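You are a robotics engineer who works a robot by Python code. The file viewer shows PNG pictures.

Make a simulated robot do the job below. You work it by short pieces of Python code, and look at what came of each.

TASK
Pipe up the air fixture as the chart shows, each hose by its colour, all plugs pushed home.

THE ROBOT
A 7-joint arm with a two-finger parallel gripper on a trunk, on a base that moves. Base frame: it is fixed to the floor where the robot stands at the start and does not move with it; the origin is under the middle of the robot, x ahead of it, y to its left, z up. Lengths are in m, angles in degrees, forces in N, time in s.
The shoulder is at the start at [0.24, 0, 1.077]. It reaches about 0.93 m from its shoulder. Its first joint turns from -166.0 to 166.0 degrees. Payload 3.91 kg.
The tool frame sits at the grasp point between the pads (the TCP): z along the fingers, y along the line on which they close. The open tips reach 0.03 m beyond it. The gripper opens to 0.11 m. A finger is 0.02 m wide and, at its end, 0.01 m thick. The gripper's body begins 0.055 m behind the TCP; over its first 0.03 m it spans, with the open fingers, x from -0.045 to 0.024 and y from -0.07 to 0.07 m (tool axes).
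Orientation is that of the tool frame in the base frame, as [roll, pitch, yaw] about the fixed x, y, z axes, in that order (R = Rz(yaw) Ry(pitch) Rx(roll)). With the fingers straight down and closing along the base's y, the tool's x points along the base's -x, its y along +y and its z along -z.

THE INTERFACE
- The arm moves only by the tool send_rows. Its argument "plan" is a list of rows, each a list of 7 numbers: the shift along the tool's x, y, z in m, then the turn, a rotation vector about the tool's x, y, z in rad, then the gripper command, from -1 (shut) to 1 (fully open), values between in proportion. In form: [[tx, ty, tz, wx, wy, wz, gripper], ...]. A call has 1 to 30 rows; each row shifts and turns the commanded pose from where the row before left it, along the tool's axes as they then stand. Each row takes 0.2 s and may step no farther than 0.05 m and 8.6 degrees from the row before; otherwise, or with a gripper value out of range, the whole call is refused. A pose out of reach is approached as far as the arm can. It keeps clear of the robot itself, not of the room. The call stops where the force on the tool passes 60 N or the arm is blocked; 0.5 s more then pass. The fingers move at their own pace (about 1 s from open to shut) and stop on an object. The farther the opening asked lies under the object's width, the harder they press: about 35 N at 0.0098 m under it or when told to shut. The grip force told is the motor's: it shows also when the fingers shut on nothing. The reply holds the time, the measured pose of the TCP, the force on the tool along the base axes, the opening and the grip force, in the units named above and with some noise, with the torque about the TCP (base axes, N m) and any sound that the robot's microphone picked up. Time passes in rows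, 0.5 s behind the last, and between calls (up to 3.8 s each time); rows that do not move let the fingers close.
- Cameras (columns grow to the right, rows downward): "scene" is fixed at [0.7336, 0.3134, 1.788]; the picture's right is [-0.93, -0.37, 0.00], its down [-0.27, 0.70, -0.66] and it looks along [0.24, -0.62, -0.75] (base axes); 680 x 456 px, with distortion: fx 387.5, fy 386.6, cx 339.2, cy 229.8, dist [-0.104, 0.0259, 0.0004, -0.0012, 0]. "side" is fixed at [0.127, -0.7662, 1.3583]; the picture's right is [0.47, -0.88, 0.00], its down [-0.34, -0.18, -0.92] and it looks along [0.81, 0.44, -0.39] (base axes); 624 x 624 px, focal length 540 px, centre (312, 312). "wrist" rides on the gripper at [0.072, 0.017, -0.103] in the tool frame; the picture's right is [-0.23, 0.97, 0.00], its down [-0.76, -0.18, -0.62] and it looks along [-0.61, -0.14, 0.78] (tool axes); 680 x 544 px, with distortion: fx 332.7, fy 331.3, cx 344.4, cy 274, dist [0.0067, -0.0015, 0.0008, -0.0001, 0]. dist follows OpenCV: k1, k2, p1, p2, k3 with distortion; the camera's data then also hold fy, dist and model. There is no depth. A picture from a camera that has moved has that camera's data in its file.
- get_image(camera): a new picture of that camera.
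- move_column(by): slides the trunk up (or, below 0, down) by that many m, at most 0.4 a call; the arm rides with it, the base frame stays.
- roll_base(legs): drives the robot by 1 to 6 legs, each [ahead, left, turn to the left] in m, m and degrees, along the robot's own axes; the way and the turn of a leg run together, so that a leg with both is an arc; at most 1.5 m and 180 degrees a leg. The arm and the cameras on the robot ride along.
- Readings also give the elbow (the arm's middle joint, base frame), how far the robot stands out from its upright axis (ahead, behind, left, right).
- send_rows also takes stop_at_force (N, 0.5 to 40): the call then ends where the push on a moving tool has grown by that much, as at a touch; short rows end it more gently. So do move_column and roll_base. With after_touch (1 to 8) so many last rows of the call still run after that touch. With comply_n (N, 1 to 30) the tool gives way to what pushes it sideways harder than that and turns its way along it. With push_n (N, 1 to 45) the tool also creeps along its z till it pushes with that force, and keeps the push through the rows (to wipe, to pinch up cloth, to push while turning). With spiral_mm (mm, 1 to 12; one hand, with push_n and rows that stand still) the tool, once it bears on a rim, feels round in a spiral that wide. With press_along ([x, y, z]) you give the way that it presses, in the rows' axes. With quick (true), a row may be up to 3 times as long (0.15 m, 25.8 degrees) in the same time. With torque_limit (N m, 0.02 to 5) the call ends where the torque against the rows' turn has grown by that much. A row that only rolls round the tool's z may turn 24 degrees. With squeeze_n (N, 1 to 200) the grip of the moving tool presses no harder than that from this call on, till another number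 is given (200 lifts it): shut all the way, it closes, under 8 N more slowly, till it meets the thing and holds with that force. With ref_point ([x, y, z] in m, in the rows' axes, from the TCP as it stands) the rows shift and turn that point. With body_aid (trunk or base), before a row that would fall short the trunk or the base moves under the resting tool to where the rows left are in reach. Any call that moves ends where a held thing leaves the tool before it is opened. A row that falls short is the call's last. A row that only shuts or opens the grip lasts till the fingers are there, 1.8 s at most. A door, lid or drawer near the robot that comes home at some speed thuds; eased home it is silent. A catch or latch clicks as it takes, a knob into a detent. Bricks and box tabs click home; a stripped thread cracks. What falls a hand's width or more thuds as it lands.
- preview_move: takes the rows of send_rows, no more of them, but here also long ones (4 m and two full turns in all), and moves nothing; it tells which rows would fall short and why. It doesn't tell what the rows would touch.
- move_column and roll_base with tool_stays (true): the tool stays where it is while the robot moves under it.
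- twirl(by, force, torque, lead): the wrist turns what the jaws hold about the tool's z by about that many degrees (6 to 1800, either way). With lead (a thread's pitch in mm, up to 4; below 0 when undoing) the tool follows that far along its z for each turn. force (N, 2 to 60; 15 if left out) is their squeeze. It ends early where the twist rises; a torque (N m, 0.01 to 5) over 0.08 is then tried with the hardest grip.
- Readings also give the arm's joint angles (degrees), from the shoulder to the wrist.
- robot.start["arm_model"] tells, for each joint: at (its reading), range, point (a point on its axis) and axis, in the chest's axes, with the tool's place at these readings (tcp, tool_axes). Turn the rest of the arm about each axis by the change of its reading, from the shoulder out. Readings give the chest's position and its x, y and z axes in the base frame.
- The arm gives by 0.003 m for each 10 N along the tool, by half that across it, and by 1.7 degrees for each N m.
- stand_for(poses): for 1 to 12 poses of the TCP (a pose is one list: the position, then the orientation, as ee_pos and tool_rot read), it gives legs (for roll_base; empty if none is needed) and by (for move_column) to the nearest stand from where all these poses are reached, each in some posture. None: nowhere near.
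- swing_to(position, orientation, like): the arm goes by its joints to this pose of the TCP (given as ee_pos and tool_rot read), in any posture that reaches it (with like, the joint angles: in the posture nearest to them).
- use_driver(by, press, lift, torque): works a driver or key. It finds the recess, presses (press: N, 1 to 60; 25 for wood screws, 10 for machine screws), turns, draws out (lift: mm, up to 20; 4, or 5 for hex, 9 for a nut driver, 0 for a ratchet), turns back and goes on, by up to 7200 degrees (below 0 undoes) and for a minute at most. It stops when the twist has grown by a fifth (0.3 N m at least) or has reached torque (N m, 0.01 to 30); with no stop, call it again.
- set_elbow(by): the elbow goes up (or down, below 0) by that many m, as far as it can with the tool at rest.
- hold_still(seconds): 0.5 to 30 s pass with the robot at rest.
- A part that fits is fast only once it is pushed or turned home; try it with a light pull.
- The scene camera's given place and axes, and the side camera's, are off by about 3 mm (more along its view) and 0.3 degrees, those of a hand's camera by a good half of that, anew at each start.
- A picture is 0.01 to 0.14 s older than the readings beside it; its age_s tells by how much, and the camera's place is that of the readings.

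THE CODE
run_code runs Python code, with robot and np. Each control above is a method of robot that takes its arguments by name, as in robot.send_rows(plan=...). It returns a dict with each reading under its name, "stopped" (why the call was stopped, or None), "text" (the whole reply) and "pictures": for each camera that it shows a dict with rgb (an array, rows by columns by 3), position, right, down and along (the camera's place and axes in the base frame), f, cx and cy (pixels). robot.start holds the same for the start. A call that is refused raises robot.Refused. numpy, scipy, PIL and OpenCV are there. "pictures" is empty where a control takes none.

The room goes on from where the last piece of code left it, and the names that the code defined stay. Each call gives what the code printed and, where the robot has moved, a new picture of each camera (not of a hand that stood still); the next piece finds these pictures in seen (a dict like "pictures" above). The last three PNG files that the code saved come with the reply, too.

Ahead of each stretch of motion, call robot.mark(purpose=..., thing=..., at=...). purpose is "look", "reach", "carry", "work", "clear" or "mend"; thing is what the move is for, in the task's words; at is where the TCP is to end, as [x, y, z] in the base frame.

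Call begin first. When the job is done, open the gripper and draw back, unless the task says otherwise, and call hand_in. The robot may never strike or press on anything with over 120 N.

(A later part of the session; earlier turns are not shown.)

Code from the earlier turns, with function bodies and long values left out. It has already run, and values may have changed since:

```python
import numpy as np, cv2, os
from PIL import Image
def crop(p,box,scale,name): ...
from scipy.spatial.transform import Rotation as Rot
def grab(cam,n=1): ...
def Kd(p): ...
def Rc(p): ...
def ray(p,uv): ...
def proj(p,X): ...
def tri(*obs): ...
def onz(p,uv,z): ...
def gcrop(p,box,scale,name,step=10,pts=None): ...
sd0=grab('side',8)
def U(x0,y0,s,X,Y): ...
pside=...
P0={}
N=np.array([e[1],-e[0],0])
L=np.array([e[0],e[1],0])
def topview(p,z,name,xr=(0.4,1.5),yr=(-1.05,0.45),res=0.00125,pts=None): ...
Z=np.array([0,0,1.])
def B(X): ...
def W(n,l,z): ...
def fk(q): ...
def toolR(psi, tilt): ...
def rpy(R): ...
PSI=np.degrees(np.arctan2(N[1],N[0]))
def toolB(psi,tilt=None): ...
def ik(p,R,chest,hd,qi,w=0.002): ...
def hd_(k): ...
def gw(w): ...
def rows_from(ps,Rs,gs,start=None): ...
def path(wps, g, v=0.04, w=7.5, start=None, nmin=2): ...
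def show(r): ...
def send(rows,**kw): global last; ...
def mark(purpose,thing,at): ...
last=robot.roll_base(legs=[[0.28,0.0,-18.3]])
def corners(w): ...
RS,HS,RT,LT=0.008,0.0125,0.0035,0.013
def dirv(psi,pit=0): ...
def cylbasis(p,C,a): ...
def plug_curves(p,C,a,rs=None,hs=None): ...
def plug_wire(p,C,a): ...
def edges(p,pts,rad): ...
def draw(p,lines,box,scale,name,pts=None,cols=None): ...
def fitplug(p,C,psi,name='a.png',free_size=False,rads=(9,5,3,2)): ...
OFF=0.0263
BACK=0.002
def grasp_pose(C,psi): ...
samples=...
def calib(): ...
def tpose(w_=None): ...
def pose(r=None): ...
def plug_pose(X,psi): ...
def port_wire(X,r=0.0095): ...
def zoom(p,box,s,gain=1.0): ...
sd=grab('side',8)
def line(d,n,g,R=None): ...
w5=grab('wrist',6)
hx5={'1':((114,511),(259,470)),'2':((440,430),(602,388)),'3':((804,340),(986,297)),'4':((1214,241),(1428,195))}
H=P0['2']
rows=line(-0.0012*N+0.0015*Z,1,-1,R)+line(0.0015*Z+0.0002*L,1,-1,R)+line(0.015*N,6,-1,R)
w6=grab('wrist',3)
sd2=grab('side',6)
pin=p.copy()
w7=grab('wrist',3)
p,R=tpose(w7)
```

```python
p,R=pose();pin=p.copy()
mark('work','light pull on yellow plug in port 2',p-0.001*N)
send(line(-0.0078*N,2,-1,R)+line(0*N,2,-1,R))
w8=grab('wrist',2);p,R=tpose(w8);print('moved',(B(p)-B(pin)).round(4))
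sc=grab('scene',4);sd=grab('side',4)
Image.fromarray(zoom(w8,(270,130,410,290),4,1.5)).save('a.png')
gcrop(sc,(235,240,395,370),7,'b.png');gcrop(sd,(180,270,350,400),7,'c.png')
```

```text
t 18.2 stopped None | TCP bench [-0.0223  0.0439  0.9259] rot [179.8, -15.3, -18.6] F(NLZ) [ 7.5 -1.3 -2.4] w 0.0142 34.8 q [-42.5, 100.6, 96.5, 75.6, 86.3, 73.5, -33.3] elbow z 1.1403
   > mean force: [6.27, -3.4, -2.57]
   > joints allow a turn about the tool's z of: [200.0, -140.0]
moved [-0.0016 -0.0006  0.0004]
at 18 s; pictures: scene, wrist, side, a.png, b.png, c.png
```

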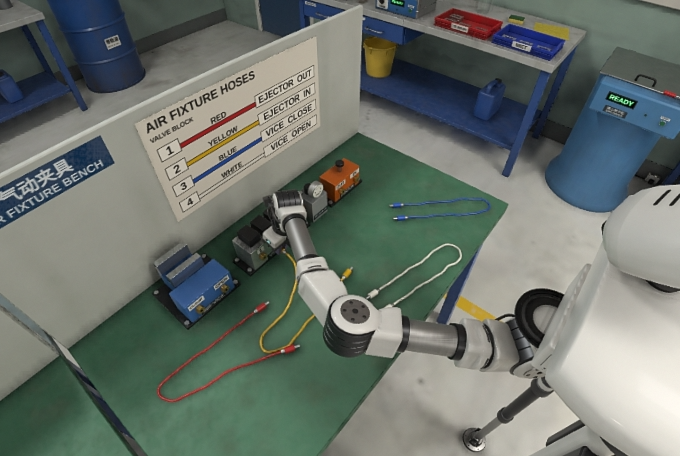

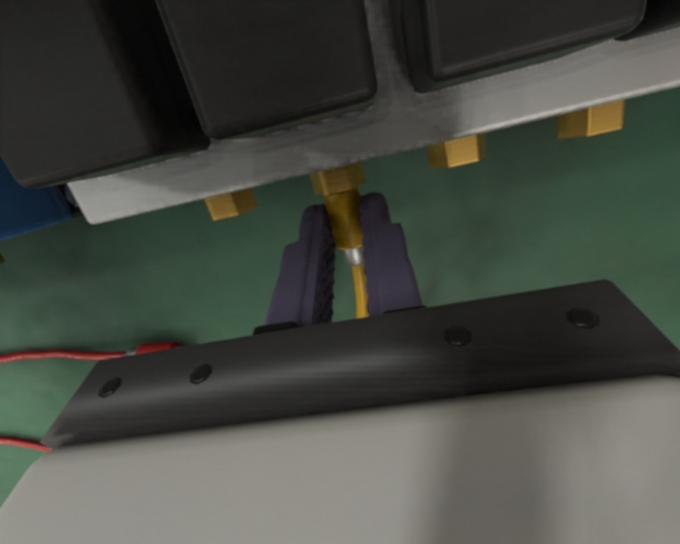

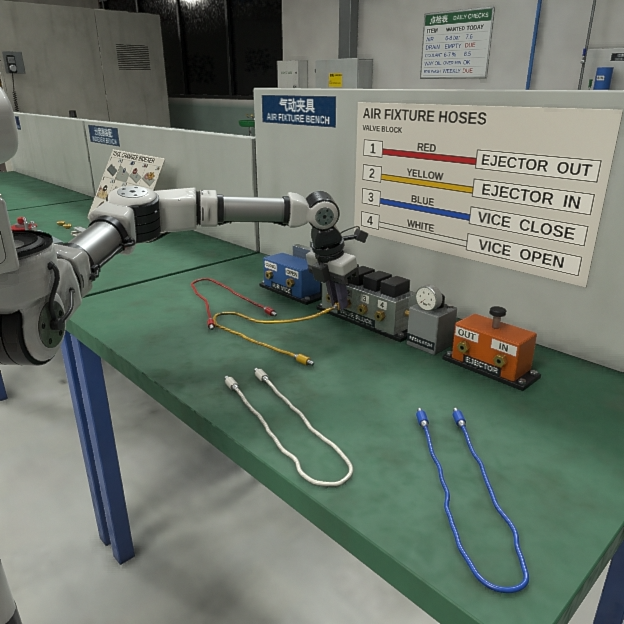

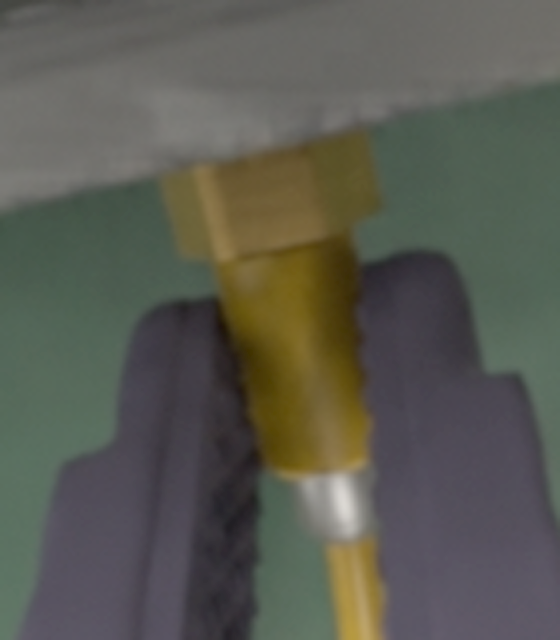

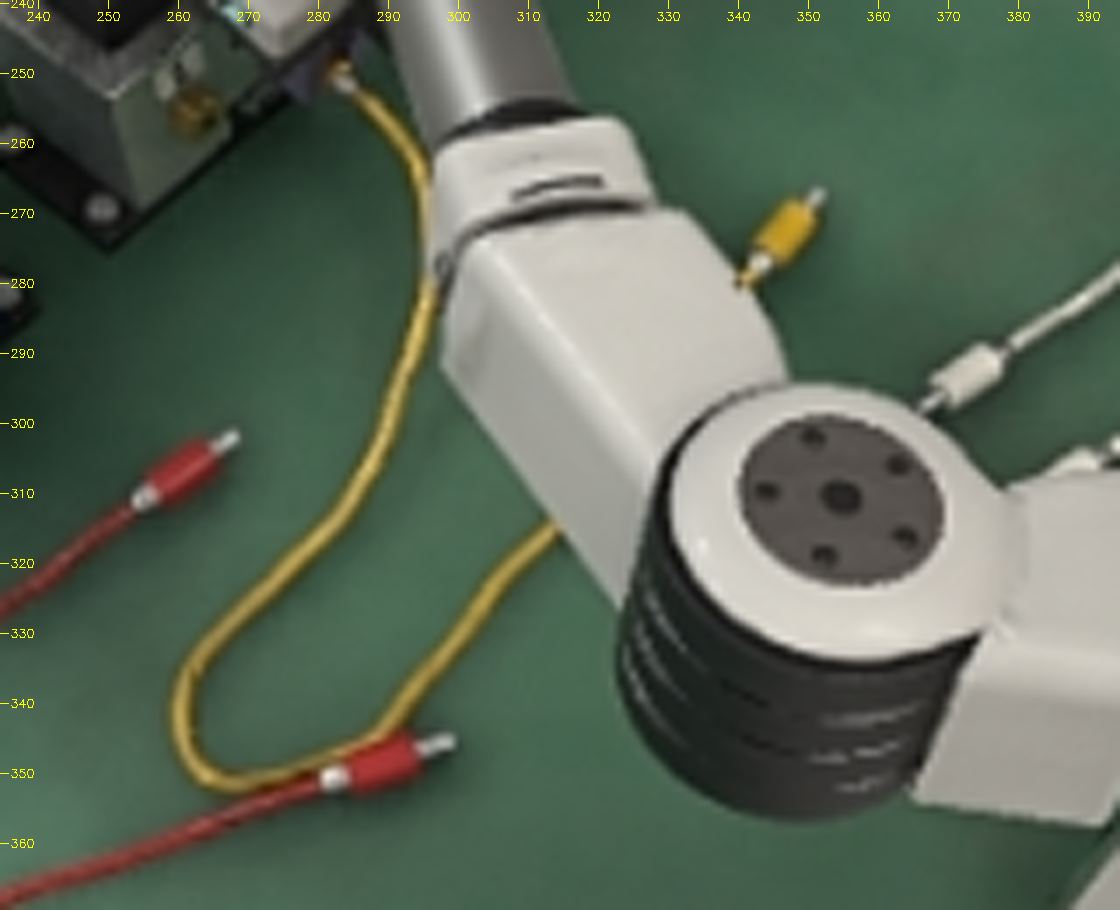

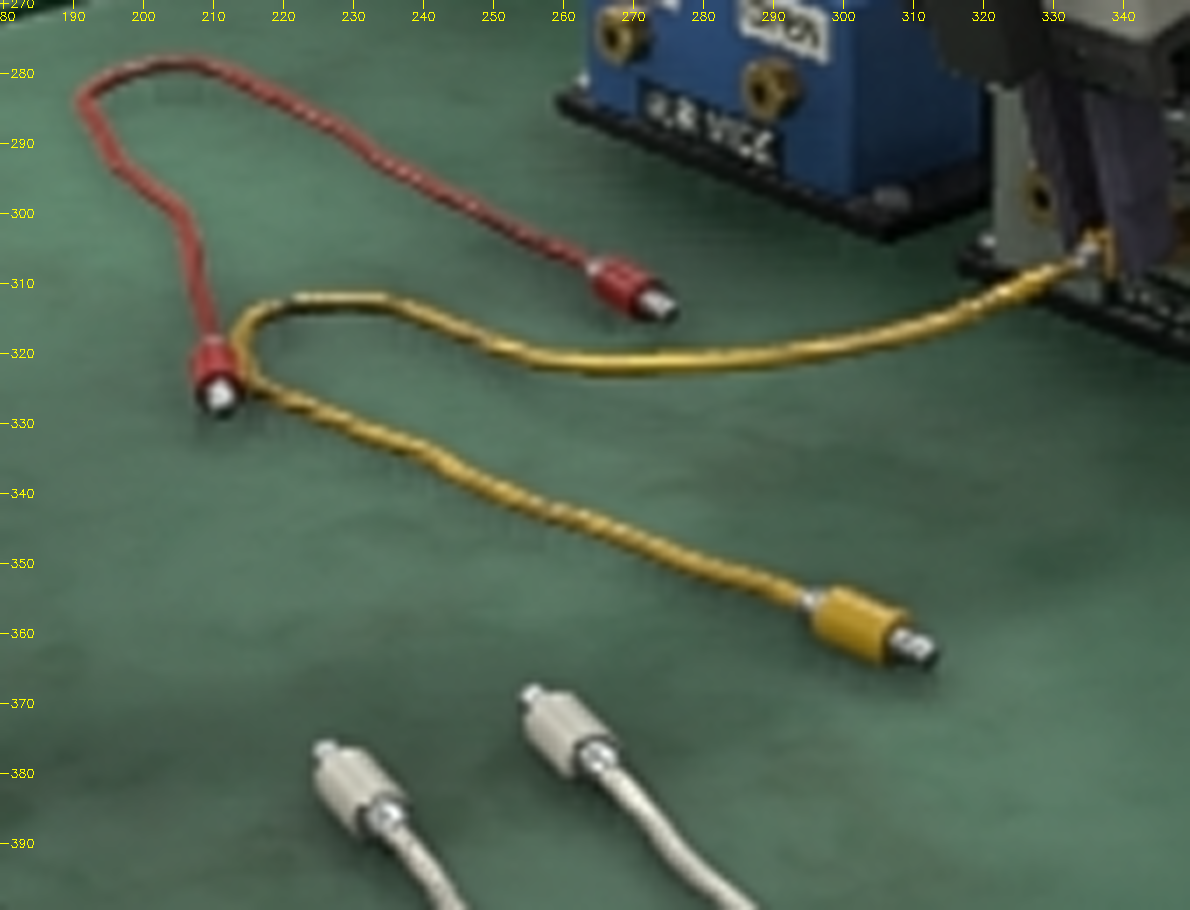

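```python
DOFF=np.array([0.002,0.003,-0.0035]);ZP=0.858
def locate(cs,ts_):
    Cc=tri(*cs)[0] if len(cs)>1 else onz(*cs[0],0.8615)
    Tt=onz(*ts_[0],Cc[2]) if len(ts_)==1 else tri(*ts_)[0]
    d=Tt-Cc;psi=np.degrees(np.arctan2(d[1],d[0]));print('located',Cc.round(4),B(Cc).round(4),round(psi,1),np.linalg.norm(d).round(4))
    Cc=Cc+DOFF;Cc[2]=ZP;return Cc,psi
C,psi=locate([(sc,U(235,240,7,786,230)),(sd,U(180,270,7,860,625))],[(sc,U(235,240,7,822,190)),(sd,U(180,270,7,928,650))])
def release(thing):
    p,R=pose();f=np.dot(last['force'],N)
    mark('clear',thing,p-R[:,2]*0.04)
    d=N*max(0,f)/2600
    send(line(d,1,-1,R)+line(0*N,1,gw(0.034),R))
def to_pregrasp(C,psi,thing,mids=(),go=True):
    p,R=pose();pg,Rg=grasp_pose(C,psi)
    wps=[(p-R[:,2]*0.04-0.005*N,R)]+list(mids)+[(pg+Z*0.045,Rg)]
    rows=path(wps,lambda u:[gw(0.034) if x<0.25 else gw(0.042) for x in u],v=0.04,w=8)
    pv=robot.preview_move(plan=rows)['text'];print(len(rows),pv)
    if go and 'every row' in pv:
        mark('reach',thing,wps[-1][0]);send(rows)
    return rows
release('yellow plug in port 2')
to_pregrasp(C,psi,'second yellow hose plug')
w1=grab('wrist',3);samples.append((last['ee_pos'],last['tool_rot'],w1))
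C,psi=fitplug(w1,C,psi,free_size=True)
```

```text
located [ 0.9509 -0.301   0.8617] [-0.2017 -0.041   0.8617] -104.9 0.0256
t 19.2 stopped None | TCP bench [-0.021   0.0449  0.9274] rot [179.8, -15.3, -18.6] F(NLZ) [ 0.1 -0.2 -0.4] w 0.0344 0.1 q [-42.5, 100.6, 96.5, 75.5, 86.3, 73.5, -33.1] elbow z 1.1382
   > joints allow a turn about the tool's z of: [200.0, -140.0]
13 every row is in reach
t 22.2 stopped None | TCP bench [-0.2002 -0.0281  0.9282] rot [-179.9, -14.8, -104.6] F(NLZ) [-0.9  0.4 -0.5] w 0.0422 0.1 q [-57.8, 94.6, 86.1, 107.4, 75.6, 80.2, 37.2] elbow z 1.1091
   > joints allow a turn about the tool's z of: [130.0, -220.0]
fit [ 0.9531 -0.2987  0.858 ] [-0.2003 -0.0381  0.858 ] psi -103.7 size [0.008  0.0128] med res 0.02
at 22 s; pictures: scene, wrist, side, a.png
```

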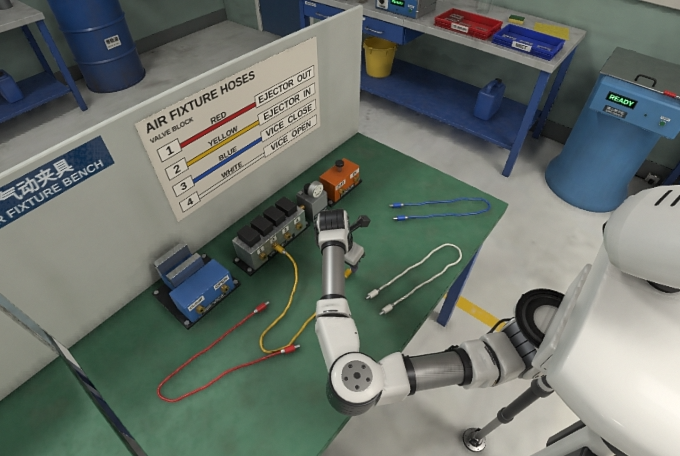

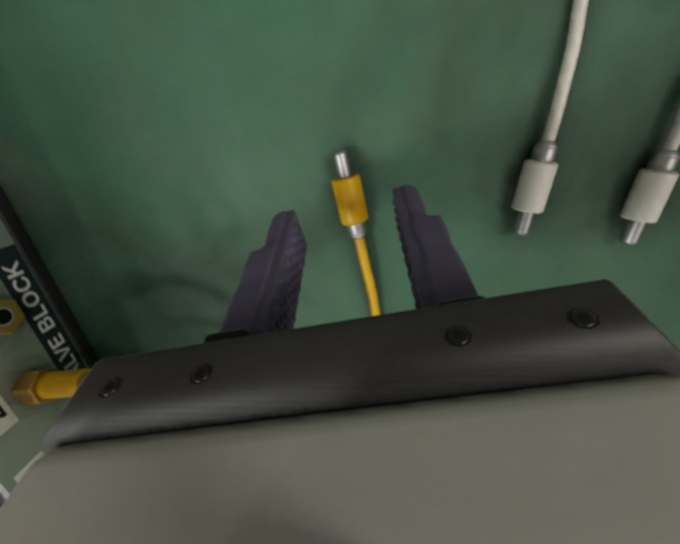

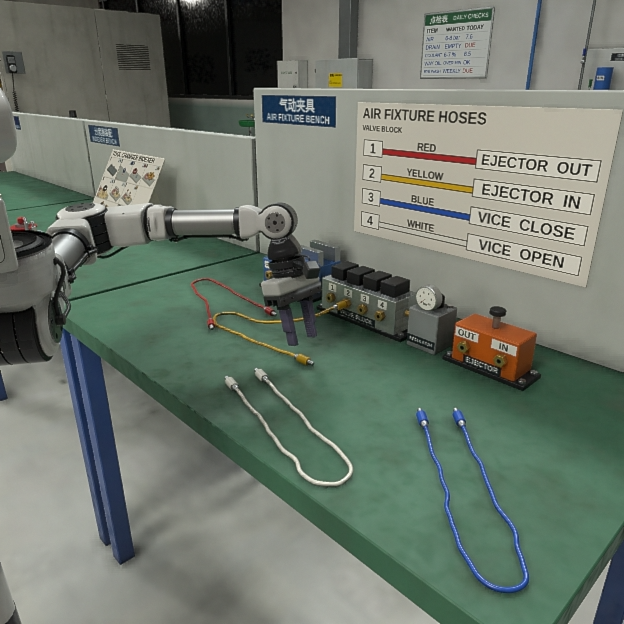

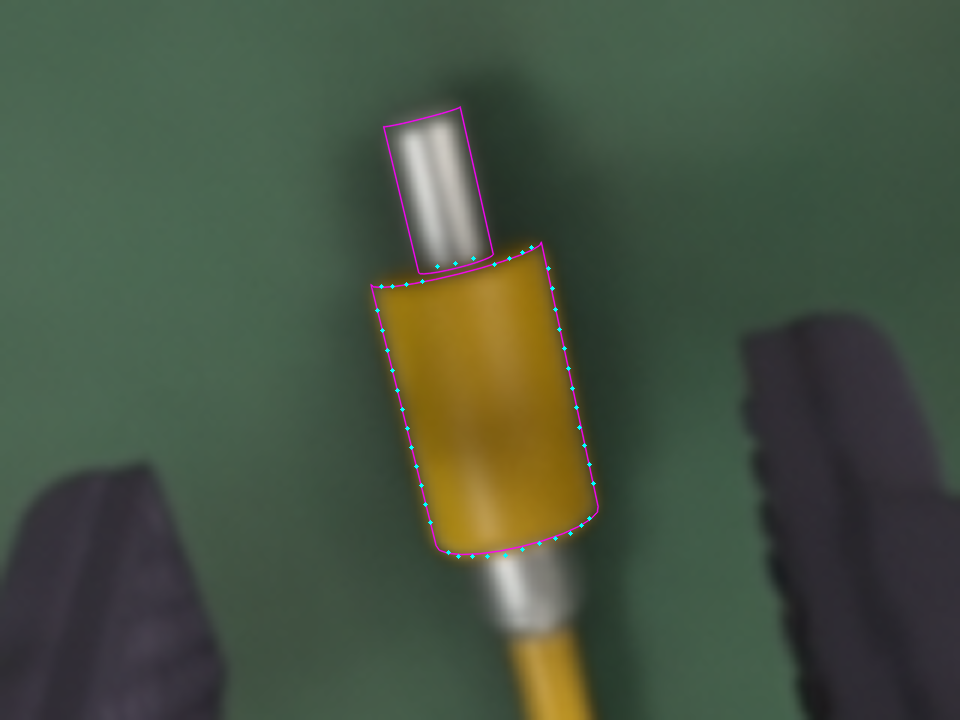

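```python
HS=0.0128;YC=0.0012
def grasp_pose(C,psi):
    R=toolB(psi);return C-BACK*dirv(psi)-R[:,2]*OFF-R[:,1]*YC,R
pg,Rg=grasp_pose(C,psi);print(pg)
mark('reach','second yellow hose plug',pg)
send(path([(pg+Z*0.003,Rg)],gw(0.038),v=0.016))
send(line(-0.007*Z,5,gw(0.038),Rg),stop_at_force=2.5)
w2=grab('wrist',3);samples.append((last['ee_pos'],last['tool_rot'],w2));p,R=tpose(w2);print(p,last['ee_pos'],p-pg)
C2,psi2=fitplug(w2,C,psi,free_size=True,rads=(5,3,2));print(R.T@(C2-p))
```

```text
[ 0.95638892 -0.29045646  0.88340385]
t 23.3 stopped None | TCP bench [-0.2013 -0.0283  0.8858] rot [179.9, -15.1, -104.1] F(NLZ) [-1.2 -0.2  0.2] w 0.0381 0.0 q [-57.9, 91.7, 90.2, 107.9, 79.3, 77.2, 37.1] elbow z 1.0893
   > joints allow a turn about the tool's z of: [130.0, -220.0]
t 25.0 stopped stopped in row 5: the force on the tool changed by as much as was asked; the commanded pose now lies on the row's line, as far along as the tool got | TCP bench [-0.2012 -0.0294  0.8823] rot [179.9, -15.1, -104.1] F(NLZ) [ 0.4  0.3 -0.6] w 0.0381 0.1 q [-57.8, 91.4, 90.7, 107.9, 79.8, 76.9, 37.1] elbow z 1.0851
   > joints allow a turn about the tool's z of: [130.0, -220.0]
   > stopped in row 5: the force on the tool changed by as much as was asked; the commanded pose now lies on the row's line, as far along as the tool got
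[ 0.95491403 -0.29017189  0.88090781] [0.955, -0.2902, 0.8823] [-0.00147488  0.00028457 -0.00249604]
fit [ 0.9519 -0.2989  0.858 ] [-0.2014 -0.0387  0.858 ] psi -103.9 size [0.008  0.0127] med res 0.05
[0.00299269 0.00066547 0.02452094]
at 25 s; pictures: scene, wrist, side, a.png
```

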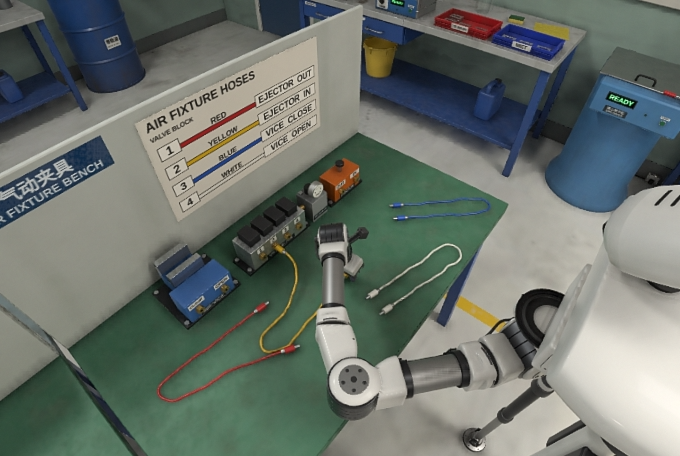

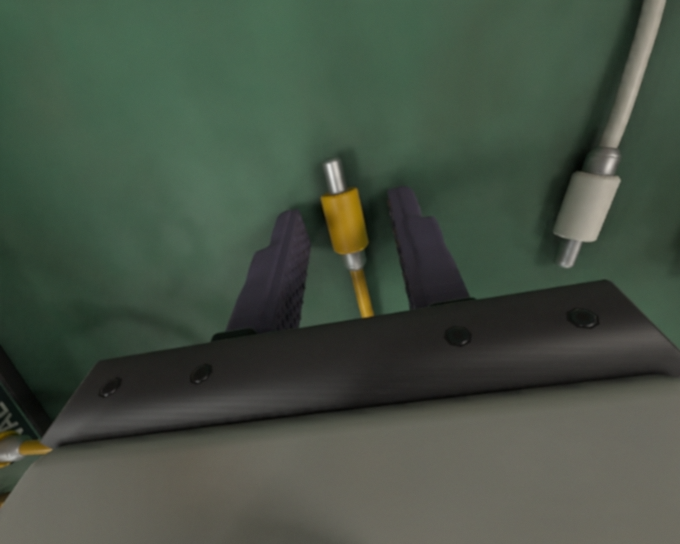

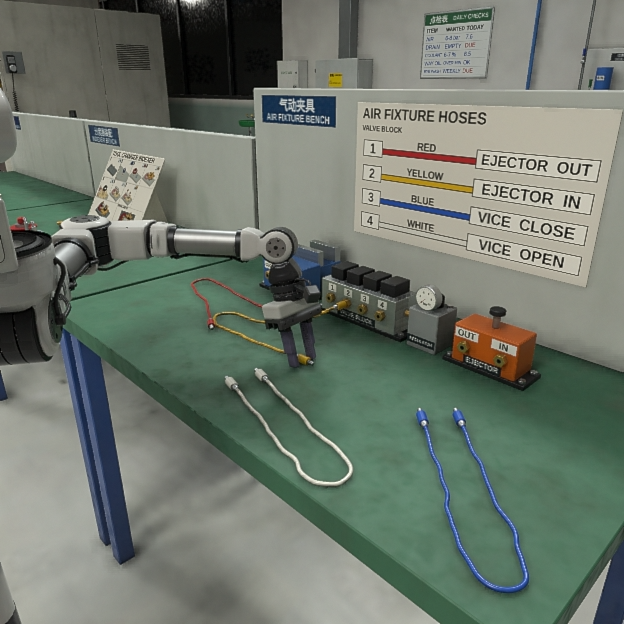

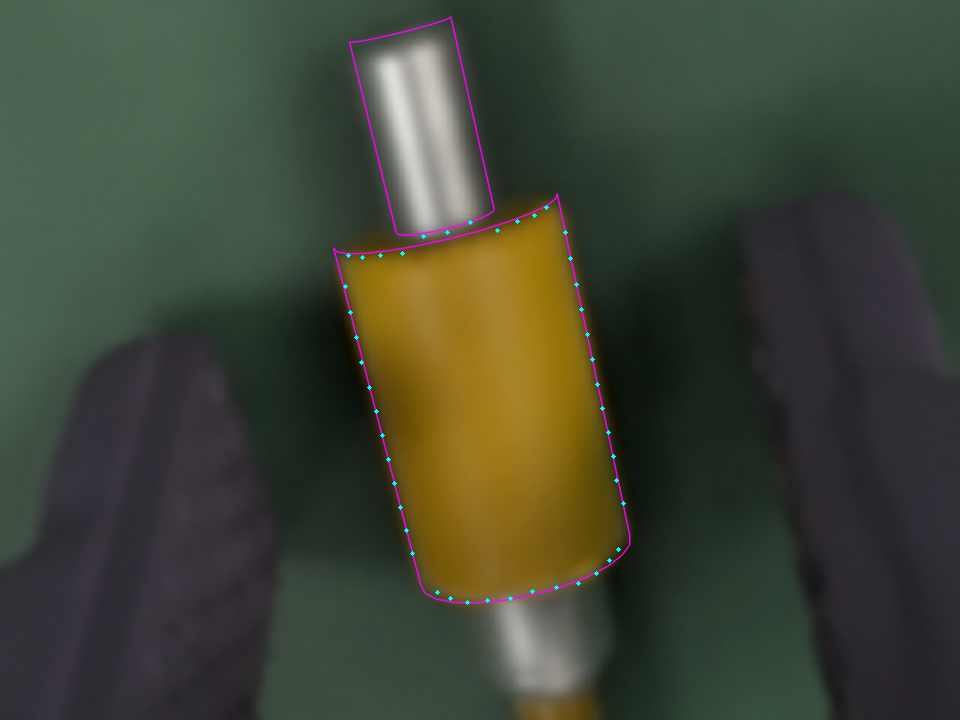

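```python
def fkpose(r=None):
    r=r or last;a_,b_,_,_=fk(np.array(r['joint angles']));ch=np.array(r['chest axes']).T;return ch@a_+r['chest position'],ch@b_
def best(w_=None):
    a,Ra=tpose(w_);b,Rb=pose(last);c_,Rk=fkpose();return (a+b+c_)/3,Rot.from_matrix(np.array([Ra,Rb,Rk])).mean().as_matrix()
print(fkpose()[0],best(w2)[0])
p,R=tpose(w2);d=R.T@(C2-p)
send(line(0.0006*Z+R[:,1]*(d[1]-YC),1,gw(0.03),R)+line(0*Z,1,-1,R))
w3=grab('wrist',3);zg=best(w3)[0][2];print('zg',zg)
hold=np.array([0.0028,YC,0.0252])
PE={k:np.r_[(P0[k]+DOFF)[:2],0.8968] for k in P0}
pb=B(PE['IN']);print(pb)
wps=[plug_pose(C2+Z*0.03-0.01*L,psi2+2),plug_pose(W(-0.15,-0.19,0.93),-75),plug_pose(W(-0.068,pb[1]+0.012,0.908),PSI-7),plug_pose(W(pb[0]-0.038,pb[1],pb[2]),PSI)]
rows=path(wps,-1,v=0.025,w=7)
pv=robot.preview_move(plan=rows)['text'];print(len(rows),pv)
if 'every row' in pv and 0.012<last['gripper_width']<0.017:
    mark('carry','yellow hose plug to ejector IN',wps[-1][0]);send(rows)
w4=grab('wrist',4);samples.append((last['ee_pos'],last['tool_rot'],w4))
p,R=tpose(w4);print((best(w4)[0]-wps[-1][0]).round(4),rpy(R))
def brt(p,g=1.5): q=dict(p);q['rgb']=np.clip(255*(p['rgb']/255.)**(1/g),0,255).astype(np.uint8);return q
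Image.fromarray(np.hstack([zoom(w,(305,145,385,285),6,1.5) for w in (w3,w4)])).save('a.png')
gcrop(brt(w4),(260,70,420,230),6,'b.png')
def sideview(port,name='c.png',n=6):
    s_=grab('side',n);H=P0[port];u=proj(s_,H)
    draw(brt(s_,1.2),[np.array([H-0.10*N,H])],(u[0]-50,u[1]-18,u[0]+16,u[1]+28),16,name);return s_
sideview('IN');
```

```text
[ 0.95385182 -0.2892882   0.88189394] [ 0.95458862 -0.2898867   0.88170058]
t 25.9 stopped None | TCP bench [-0.201  -0.0284  0.8828] rot [179.9, -15.1, -104.1] F(NLZ) [0.3 0.5 0.2] w 0.0143 35.4 q [-57.7, 91.4, 90.7, 107.8, 79.7, 76.9, 37.1] elbow z 1.0882
   > joints allow a turn about the tool's z of: [130.0, -220.0]
zg 0.8824913058182878
[ 8.59758564e-05 -3.41286274e-01  8.96800000e-01]
17 every row is in reach
t 29.8 stopped None | TCP bench [-0.0478 -0.3384  0.9187] rot [-179.8, -14.9, -18.3] F(NLZ) [ 0.9 -0.4 -0.8] w 0.0143 34.7 q [3.1, 99.9, 102.0, 54.3, 87.6, 78.2, -57.5] elbow z 1.132
   > joints allow a turn about the tool's z of: [230.0, -110.0]
[ 0.0002  0.001  -0.0013] [-179.99765499  -14.88984147  -18.1873018 ]
at 30 s; pictures: scene, wrist, side, a.png, b.png, c.png
```

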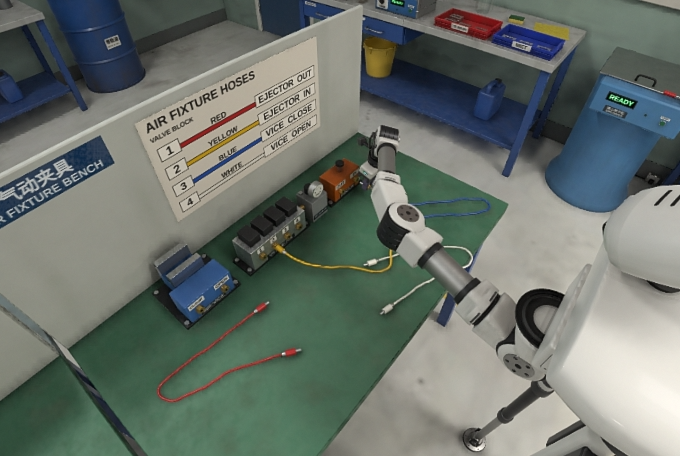

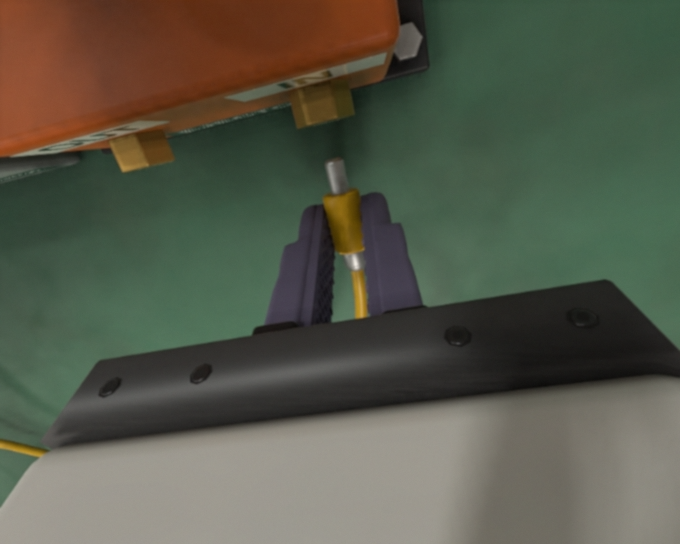

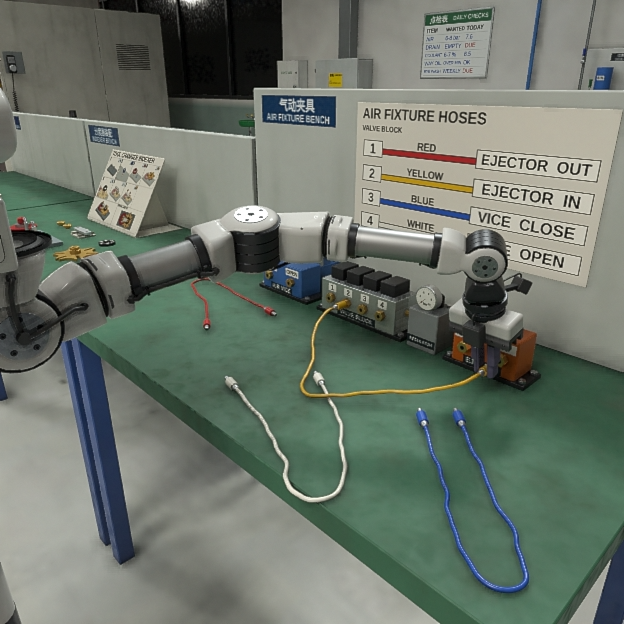

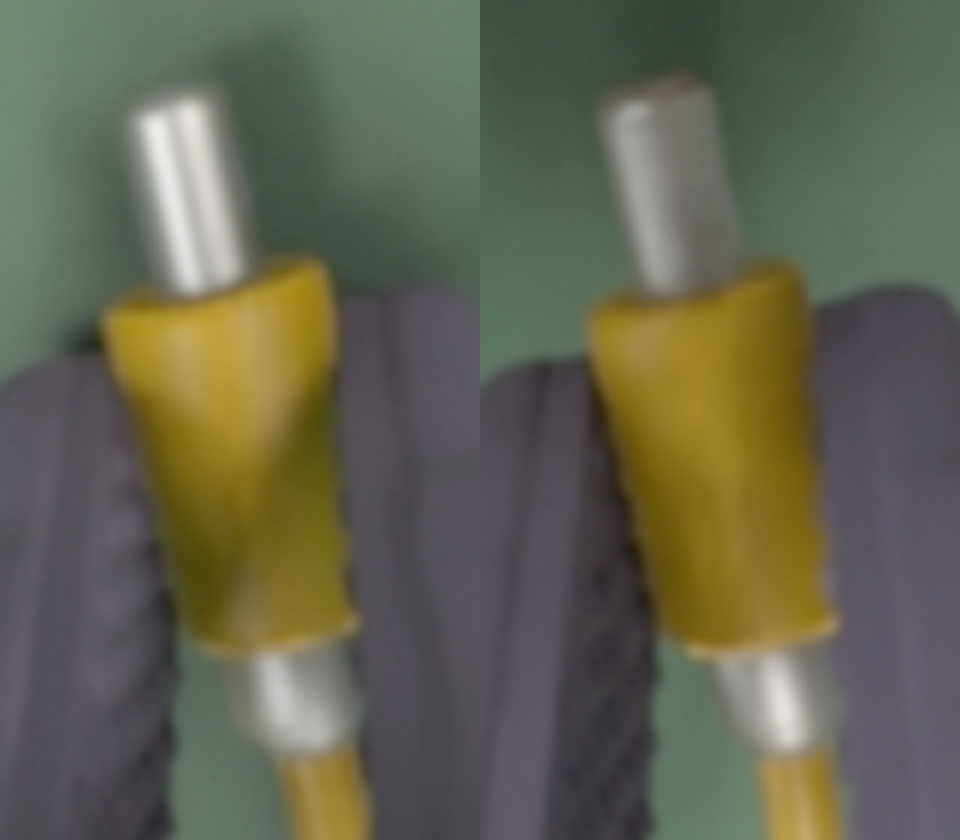

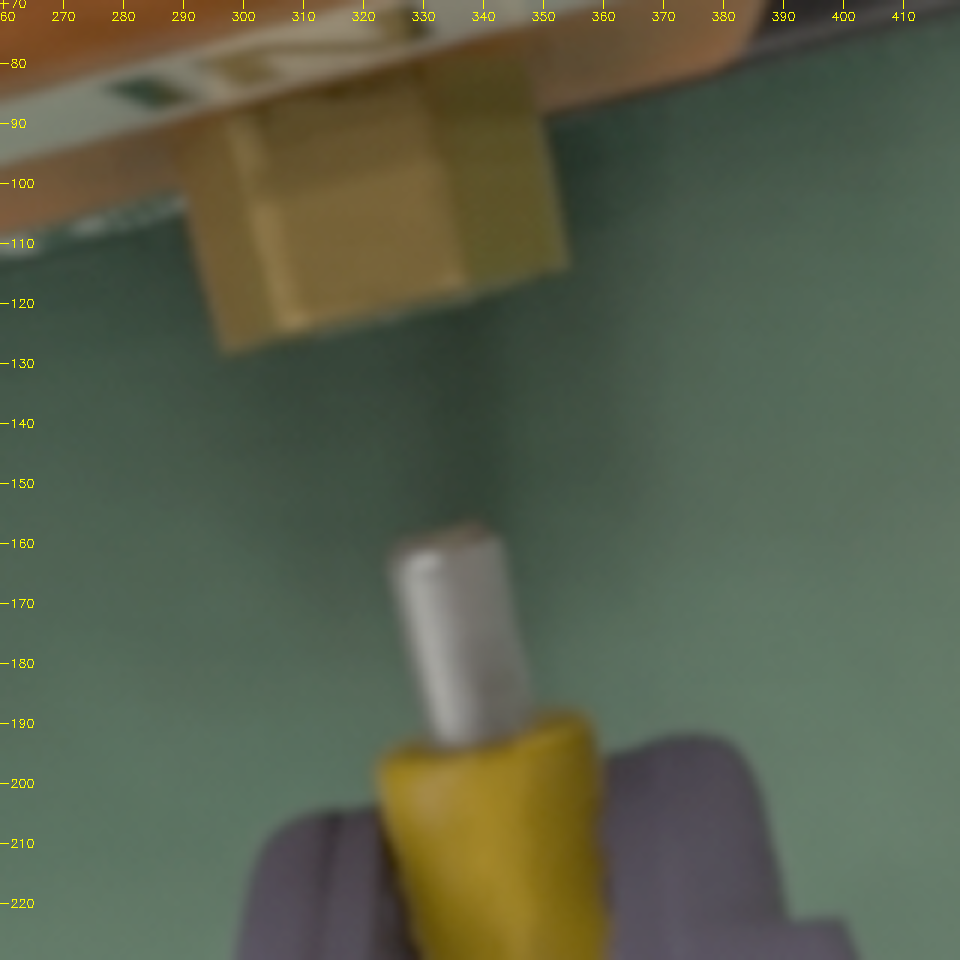

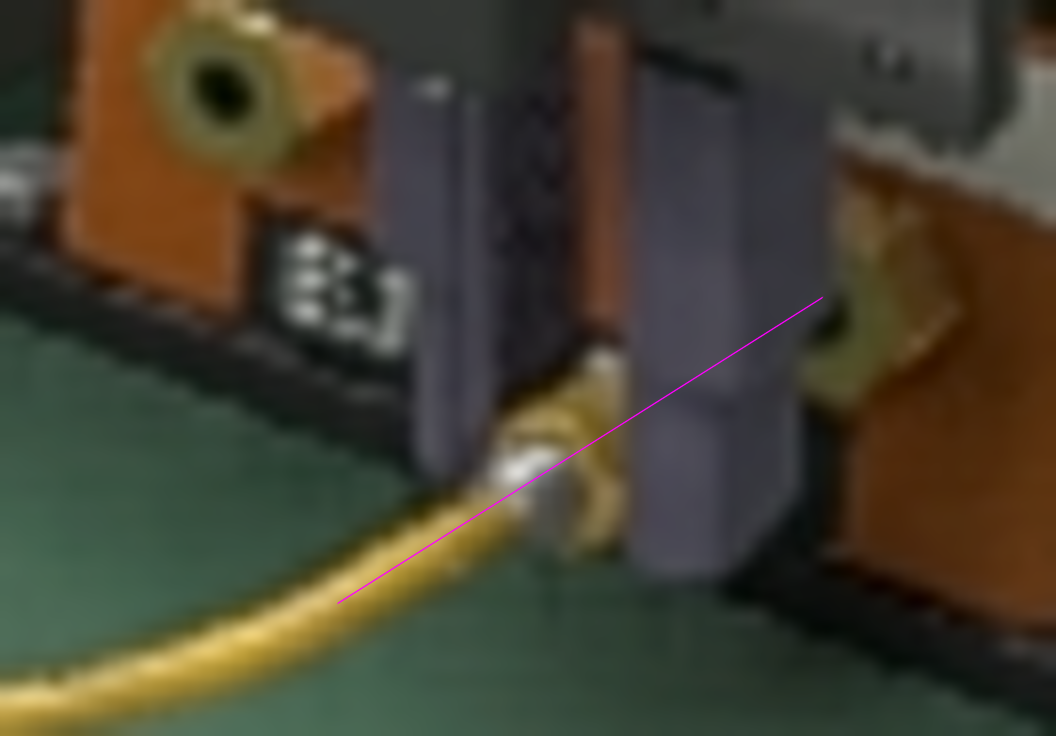

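```python
def Hs(port):
    o,v=ray(sd0,pside[port]);return o+v*((P0[port]-o)@v)
def offsets(w_,hexL,hexR,tip,sleeve_front=None):
    p,R=tpose(w_);z=(p+R@hold)[2]
    Hh=B((onz(w_,hexL,z)+onz(w_,hexR,z))/2);T=B(onz(w_,tip,z));print('port',Hh.round(4),'tip',T.round(4),'dN,dL',(Hh-T)[:2].round(4),'hex width',np.linalg.norm(onz(w_,hexL,z)-onz(w_,hexR,z)).round(4))
    return (Hh-T)[:2]
dN,dL=offsets(w4,U(260,70,6,222,357),U(260,70,6,572,267),U(260,70,6,447,545))
s_=grab('side',6);H=Hs('IN');u=proj(s_,H)
Cs=H-(dN+0.0255)*N-dL*L
ph=np.radians(np.arange(0,361,15))[:,None];ring=lambda X,r:X+r*(np.cos(ph)*L+np.sin(ph)*Z)
def sidecheck(port,dN,dL,name='c.png',s_=None):
    s_=s_ or grab('side',6);H=Hs(port);u=proj(s_,H);Cs=H-(dN+0.0255)*N-dL*L
    box=(u[0]-42,u[1]-14,u[0]+12,u[1]+24)
    a=draw(brt(s_,1.2),[ring(Cs-HS*N,RS),ring(Cs-(HS+.009)*N,.003),ring(H,.0038)],box,13,None);b=draw(brt(s_,1.2),[],box,13,None)
    Image.fromarray(np.hstack([a,b])).save(name);print('px per mm of z',(proj(s_,Cs)-proj(s_,Cs+.001*Z))[1]*13)
sidecheck('IN',dN,dL,s_=s_);print(best(w4)[0][2])
```

```text
port [ 0.0024 -0.3411  0.8952] tip [-0.0123 -0.3411  0.8952] dN,dL [0.0147 0.    ] hex width 0.0235
px per mm of z 6.548234603504795
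0.9191437386650755
at 30 s; pictures: c.png
```

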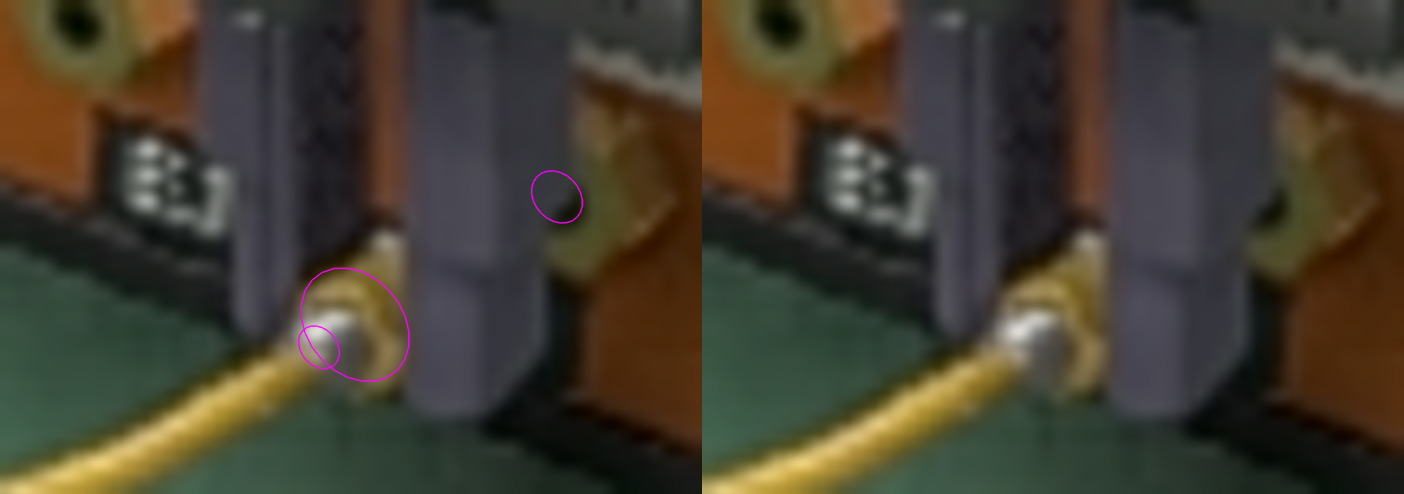

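```python
def insert(dN,dL,dZ,thing):
    p,R=pose();b0=B(best()[0])
    mark('work',thing,p+(dN+0.013)*N+dL*L+dZ*Z)
    rows=line((dN-0.006)*N+dL*L+dZ*Z,2,-1,R)+line(0.012*N,4,-1,R)
    r=send(rows,stop_at_force=8);b1=B(best()[0]);print('in by',round(b1[0]-b0[0]-dN,4),(b1-b0).round(4))
    if r['stopped'] and b1[0]-b0[0]-dN<0.004: print('RIM');return False
    rest=dN+0.013-(b1[0]-b0[0])
    r=send(line((rest+0.0055)*N,5,-1,R),stop_at_force=30);b2=B(best()[0]);print('in by',round(b2[0]-b0[0]-dN,4),b2.round(4))
    if 'snap' not in r['text']: print('NO SNAP');return False
    return pull(thing)
def pull(thing):
    p,R=pose();f=-np.dot(last['force'],N)
    mark('work','light pull on '+thing,p-0.001*N)
    r=send(line(-(f+6)/2600*N,2,-1,R)+line(0*N,2,-1,R));print('seated at',B(best()[0]).round(4))
    return np.dot(r['force'],N)>3
ok=insert(dN,dL,0.0018,'yellow hose plug in ejector IN');print(ok)
w8=grab('wrist',2);sc=grab('scene',4);sd=grab('side',4)
Image.fromarray(zoom(w8,(270,130,410,290),4,1.5)).save('a.png')
topview(sc,0.857,'b.png');gcrop(sd,(180,270,420,520),5,'c.png',20)
```

```text
t 31.8 stopped None | TCP bench [-0.0262 -0.3386  0.9227] rot [-179.9, -14.7, -18.5] F(NLZ) [-3.3 -0.9  1.6] w 0.0143 34.5 q [6.6, 98.7, 101.8, 45.3, 87.1, 78.7, -51.9] elbow z 1.1227
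   > joints allow a turn about the tool's z of: [220.0, -120.0]
in by 0.0061 [ 0.0207 -0.0009  0.0033]
t 33.3 stopped None | TCP bench [-0.0179 -0.3399  0.9222] rot [-179.6, -14.0, -18.3] F(NLZ) [-15.6   2.6   1.5] w 0.0143 34.9 q [9.1, 97.9, 101.7, 39.4, 86.6, 79.5, -48.5] elbow z 1.1178
   > joints allow a turn about the tool's z of: [220.0, -120.0]
   > heard: snap
in by 0.0152 [-0.0175 -0.3401  0.9217]
t 34.1 stopped None | TCP bench [-0.019  -0.3408  0.9218] rot [180.0, -15.3, -18.4] F(NLZ) [ 5.7 -3.2  1.2] w 0.0143 35.0 q [7.4, 98.4, 101.9, 43.2, 87.3, 78.2, -50.6] elbow z 1.1225
   > mean force: [4.47, -4.36, 1.48]
   > joints allow a turn about the tool's z of: [220.0, -120.0]
seated at [-0.0189 -0.3401  0.9216]
True
at 34 s; pictures: scene, wrist, side, a.png, b.png, c.png
```

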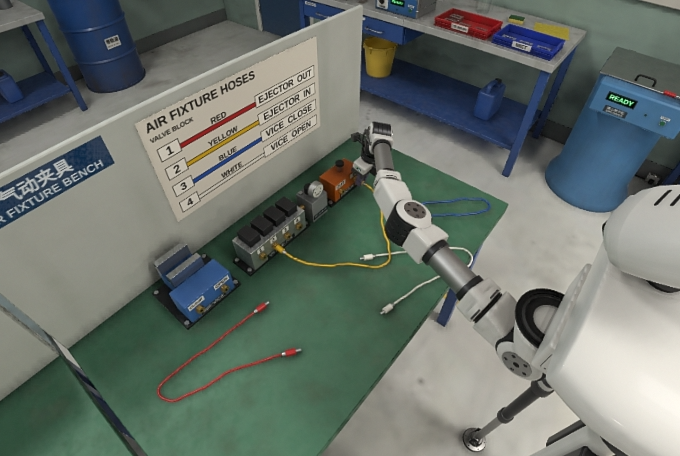

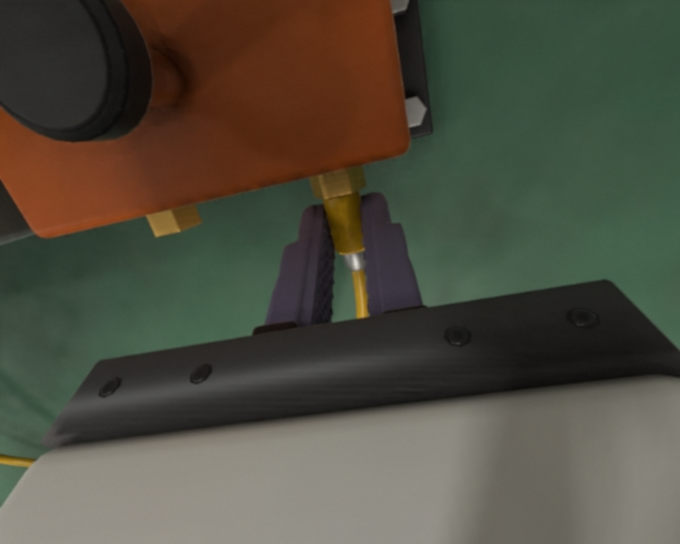

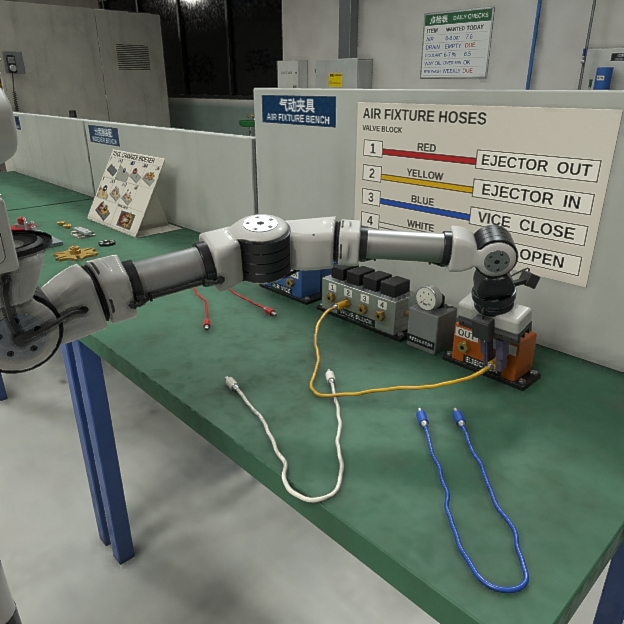

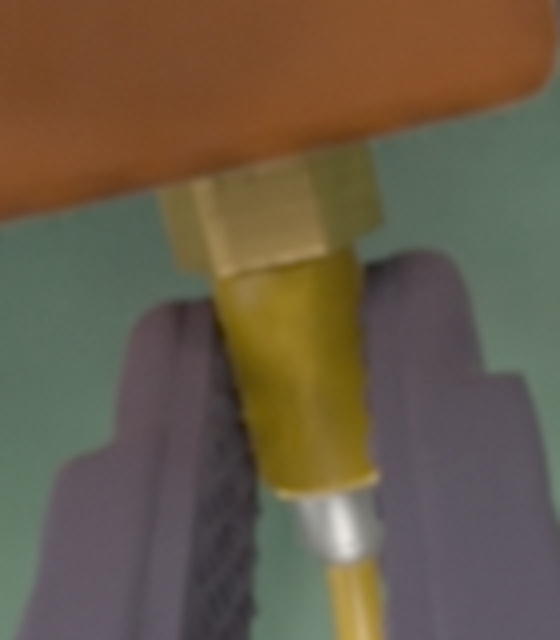

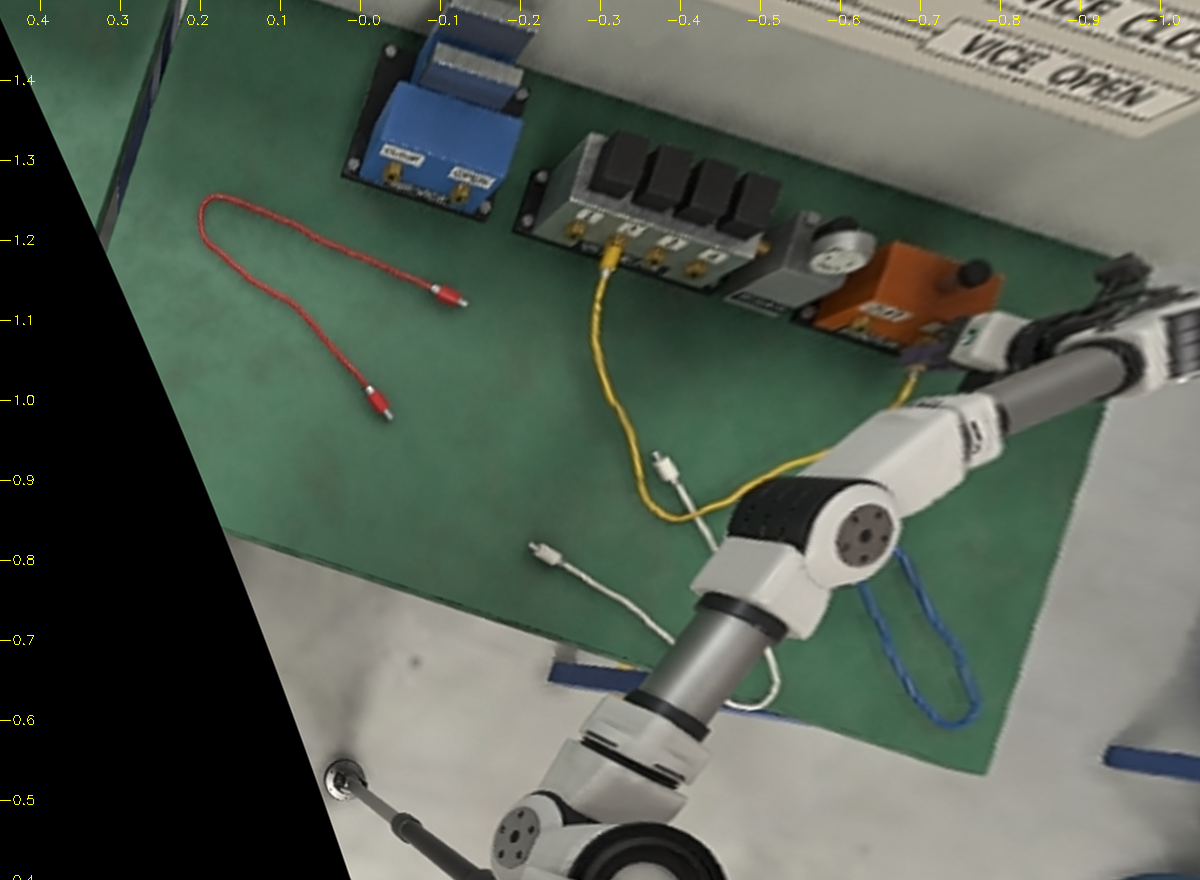

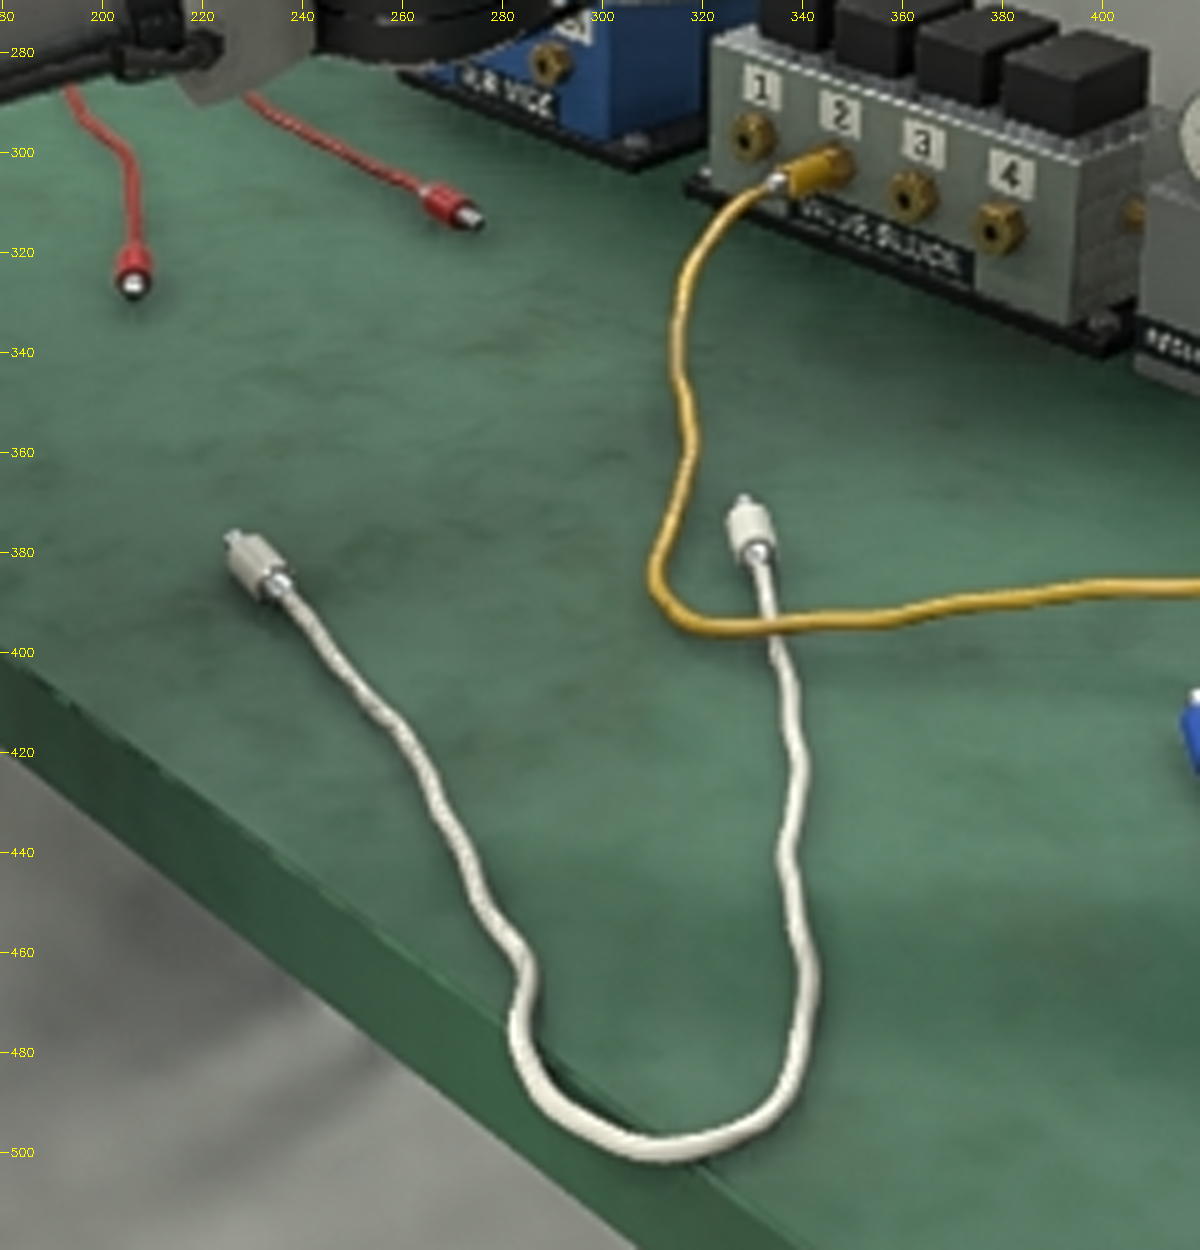

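```python
gcrop(sc,(345,235,405,285),14,'a.png',5);gcrop(sd,(305,355,355,405),14,'b.png',5);gcrop(sc,(240,290,320,365),12,'c.png',5)
```

```text
at 34 s; pictures: a.png, b.png, c.png
```

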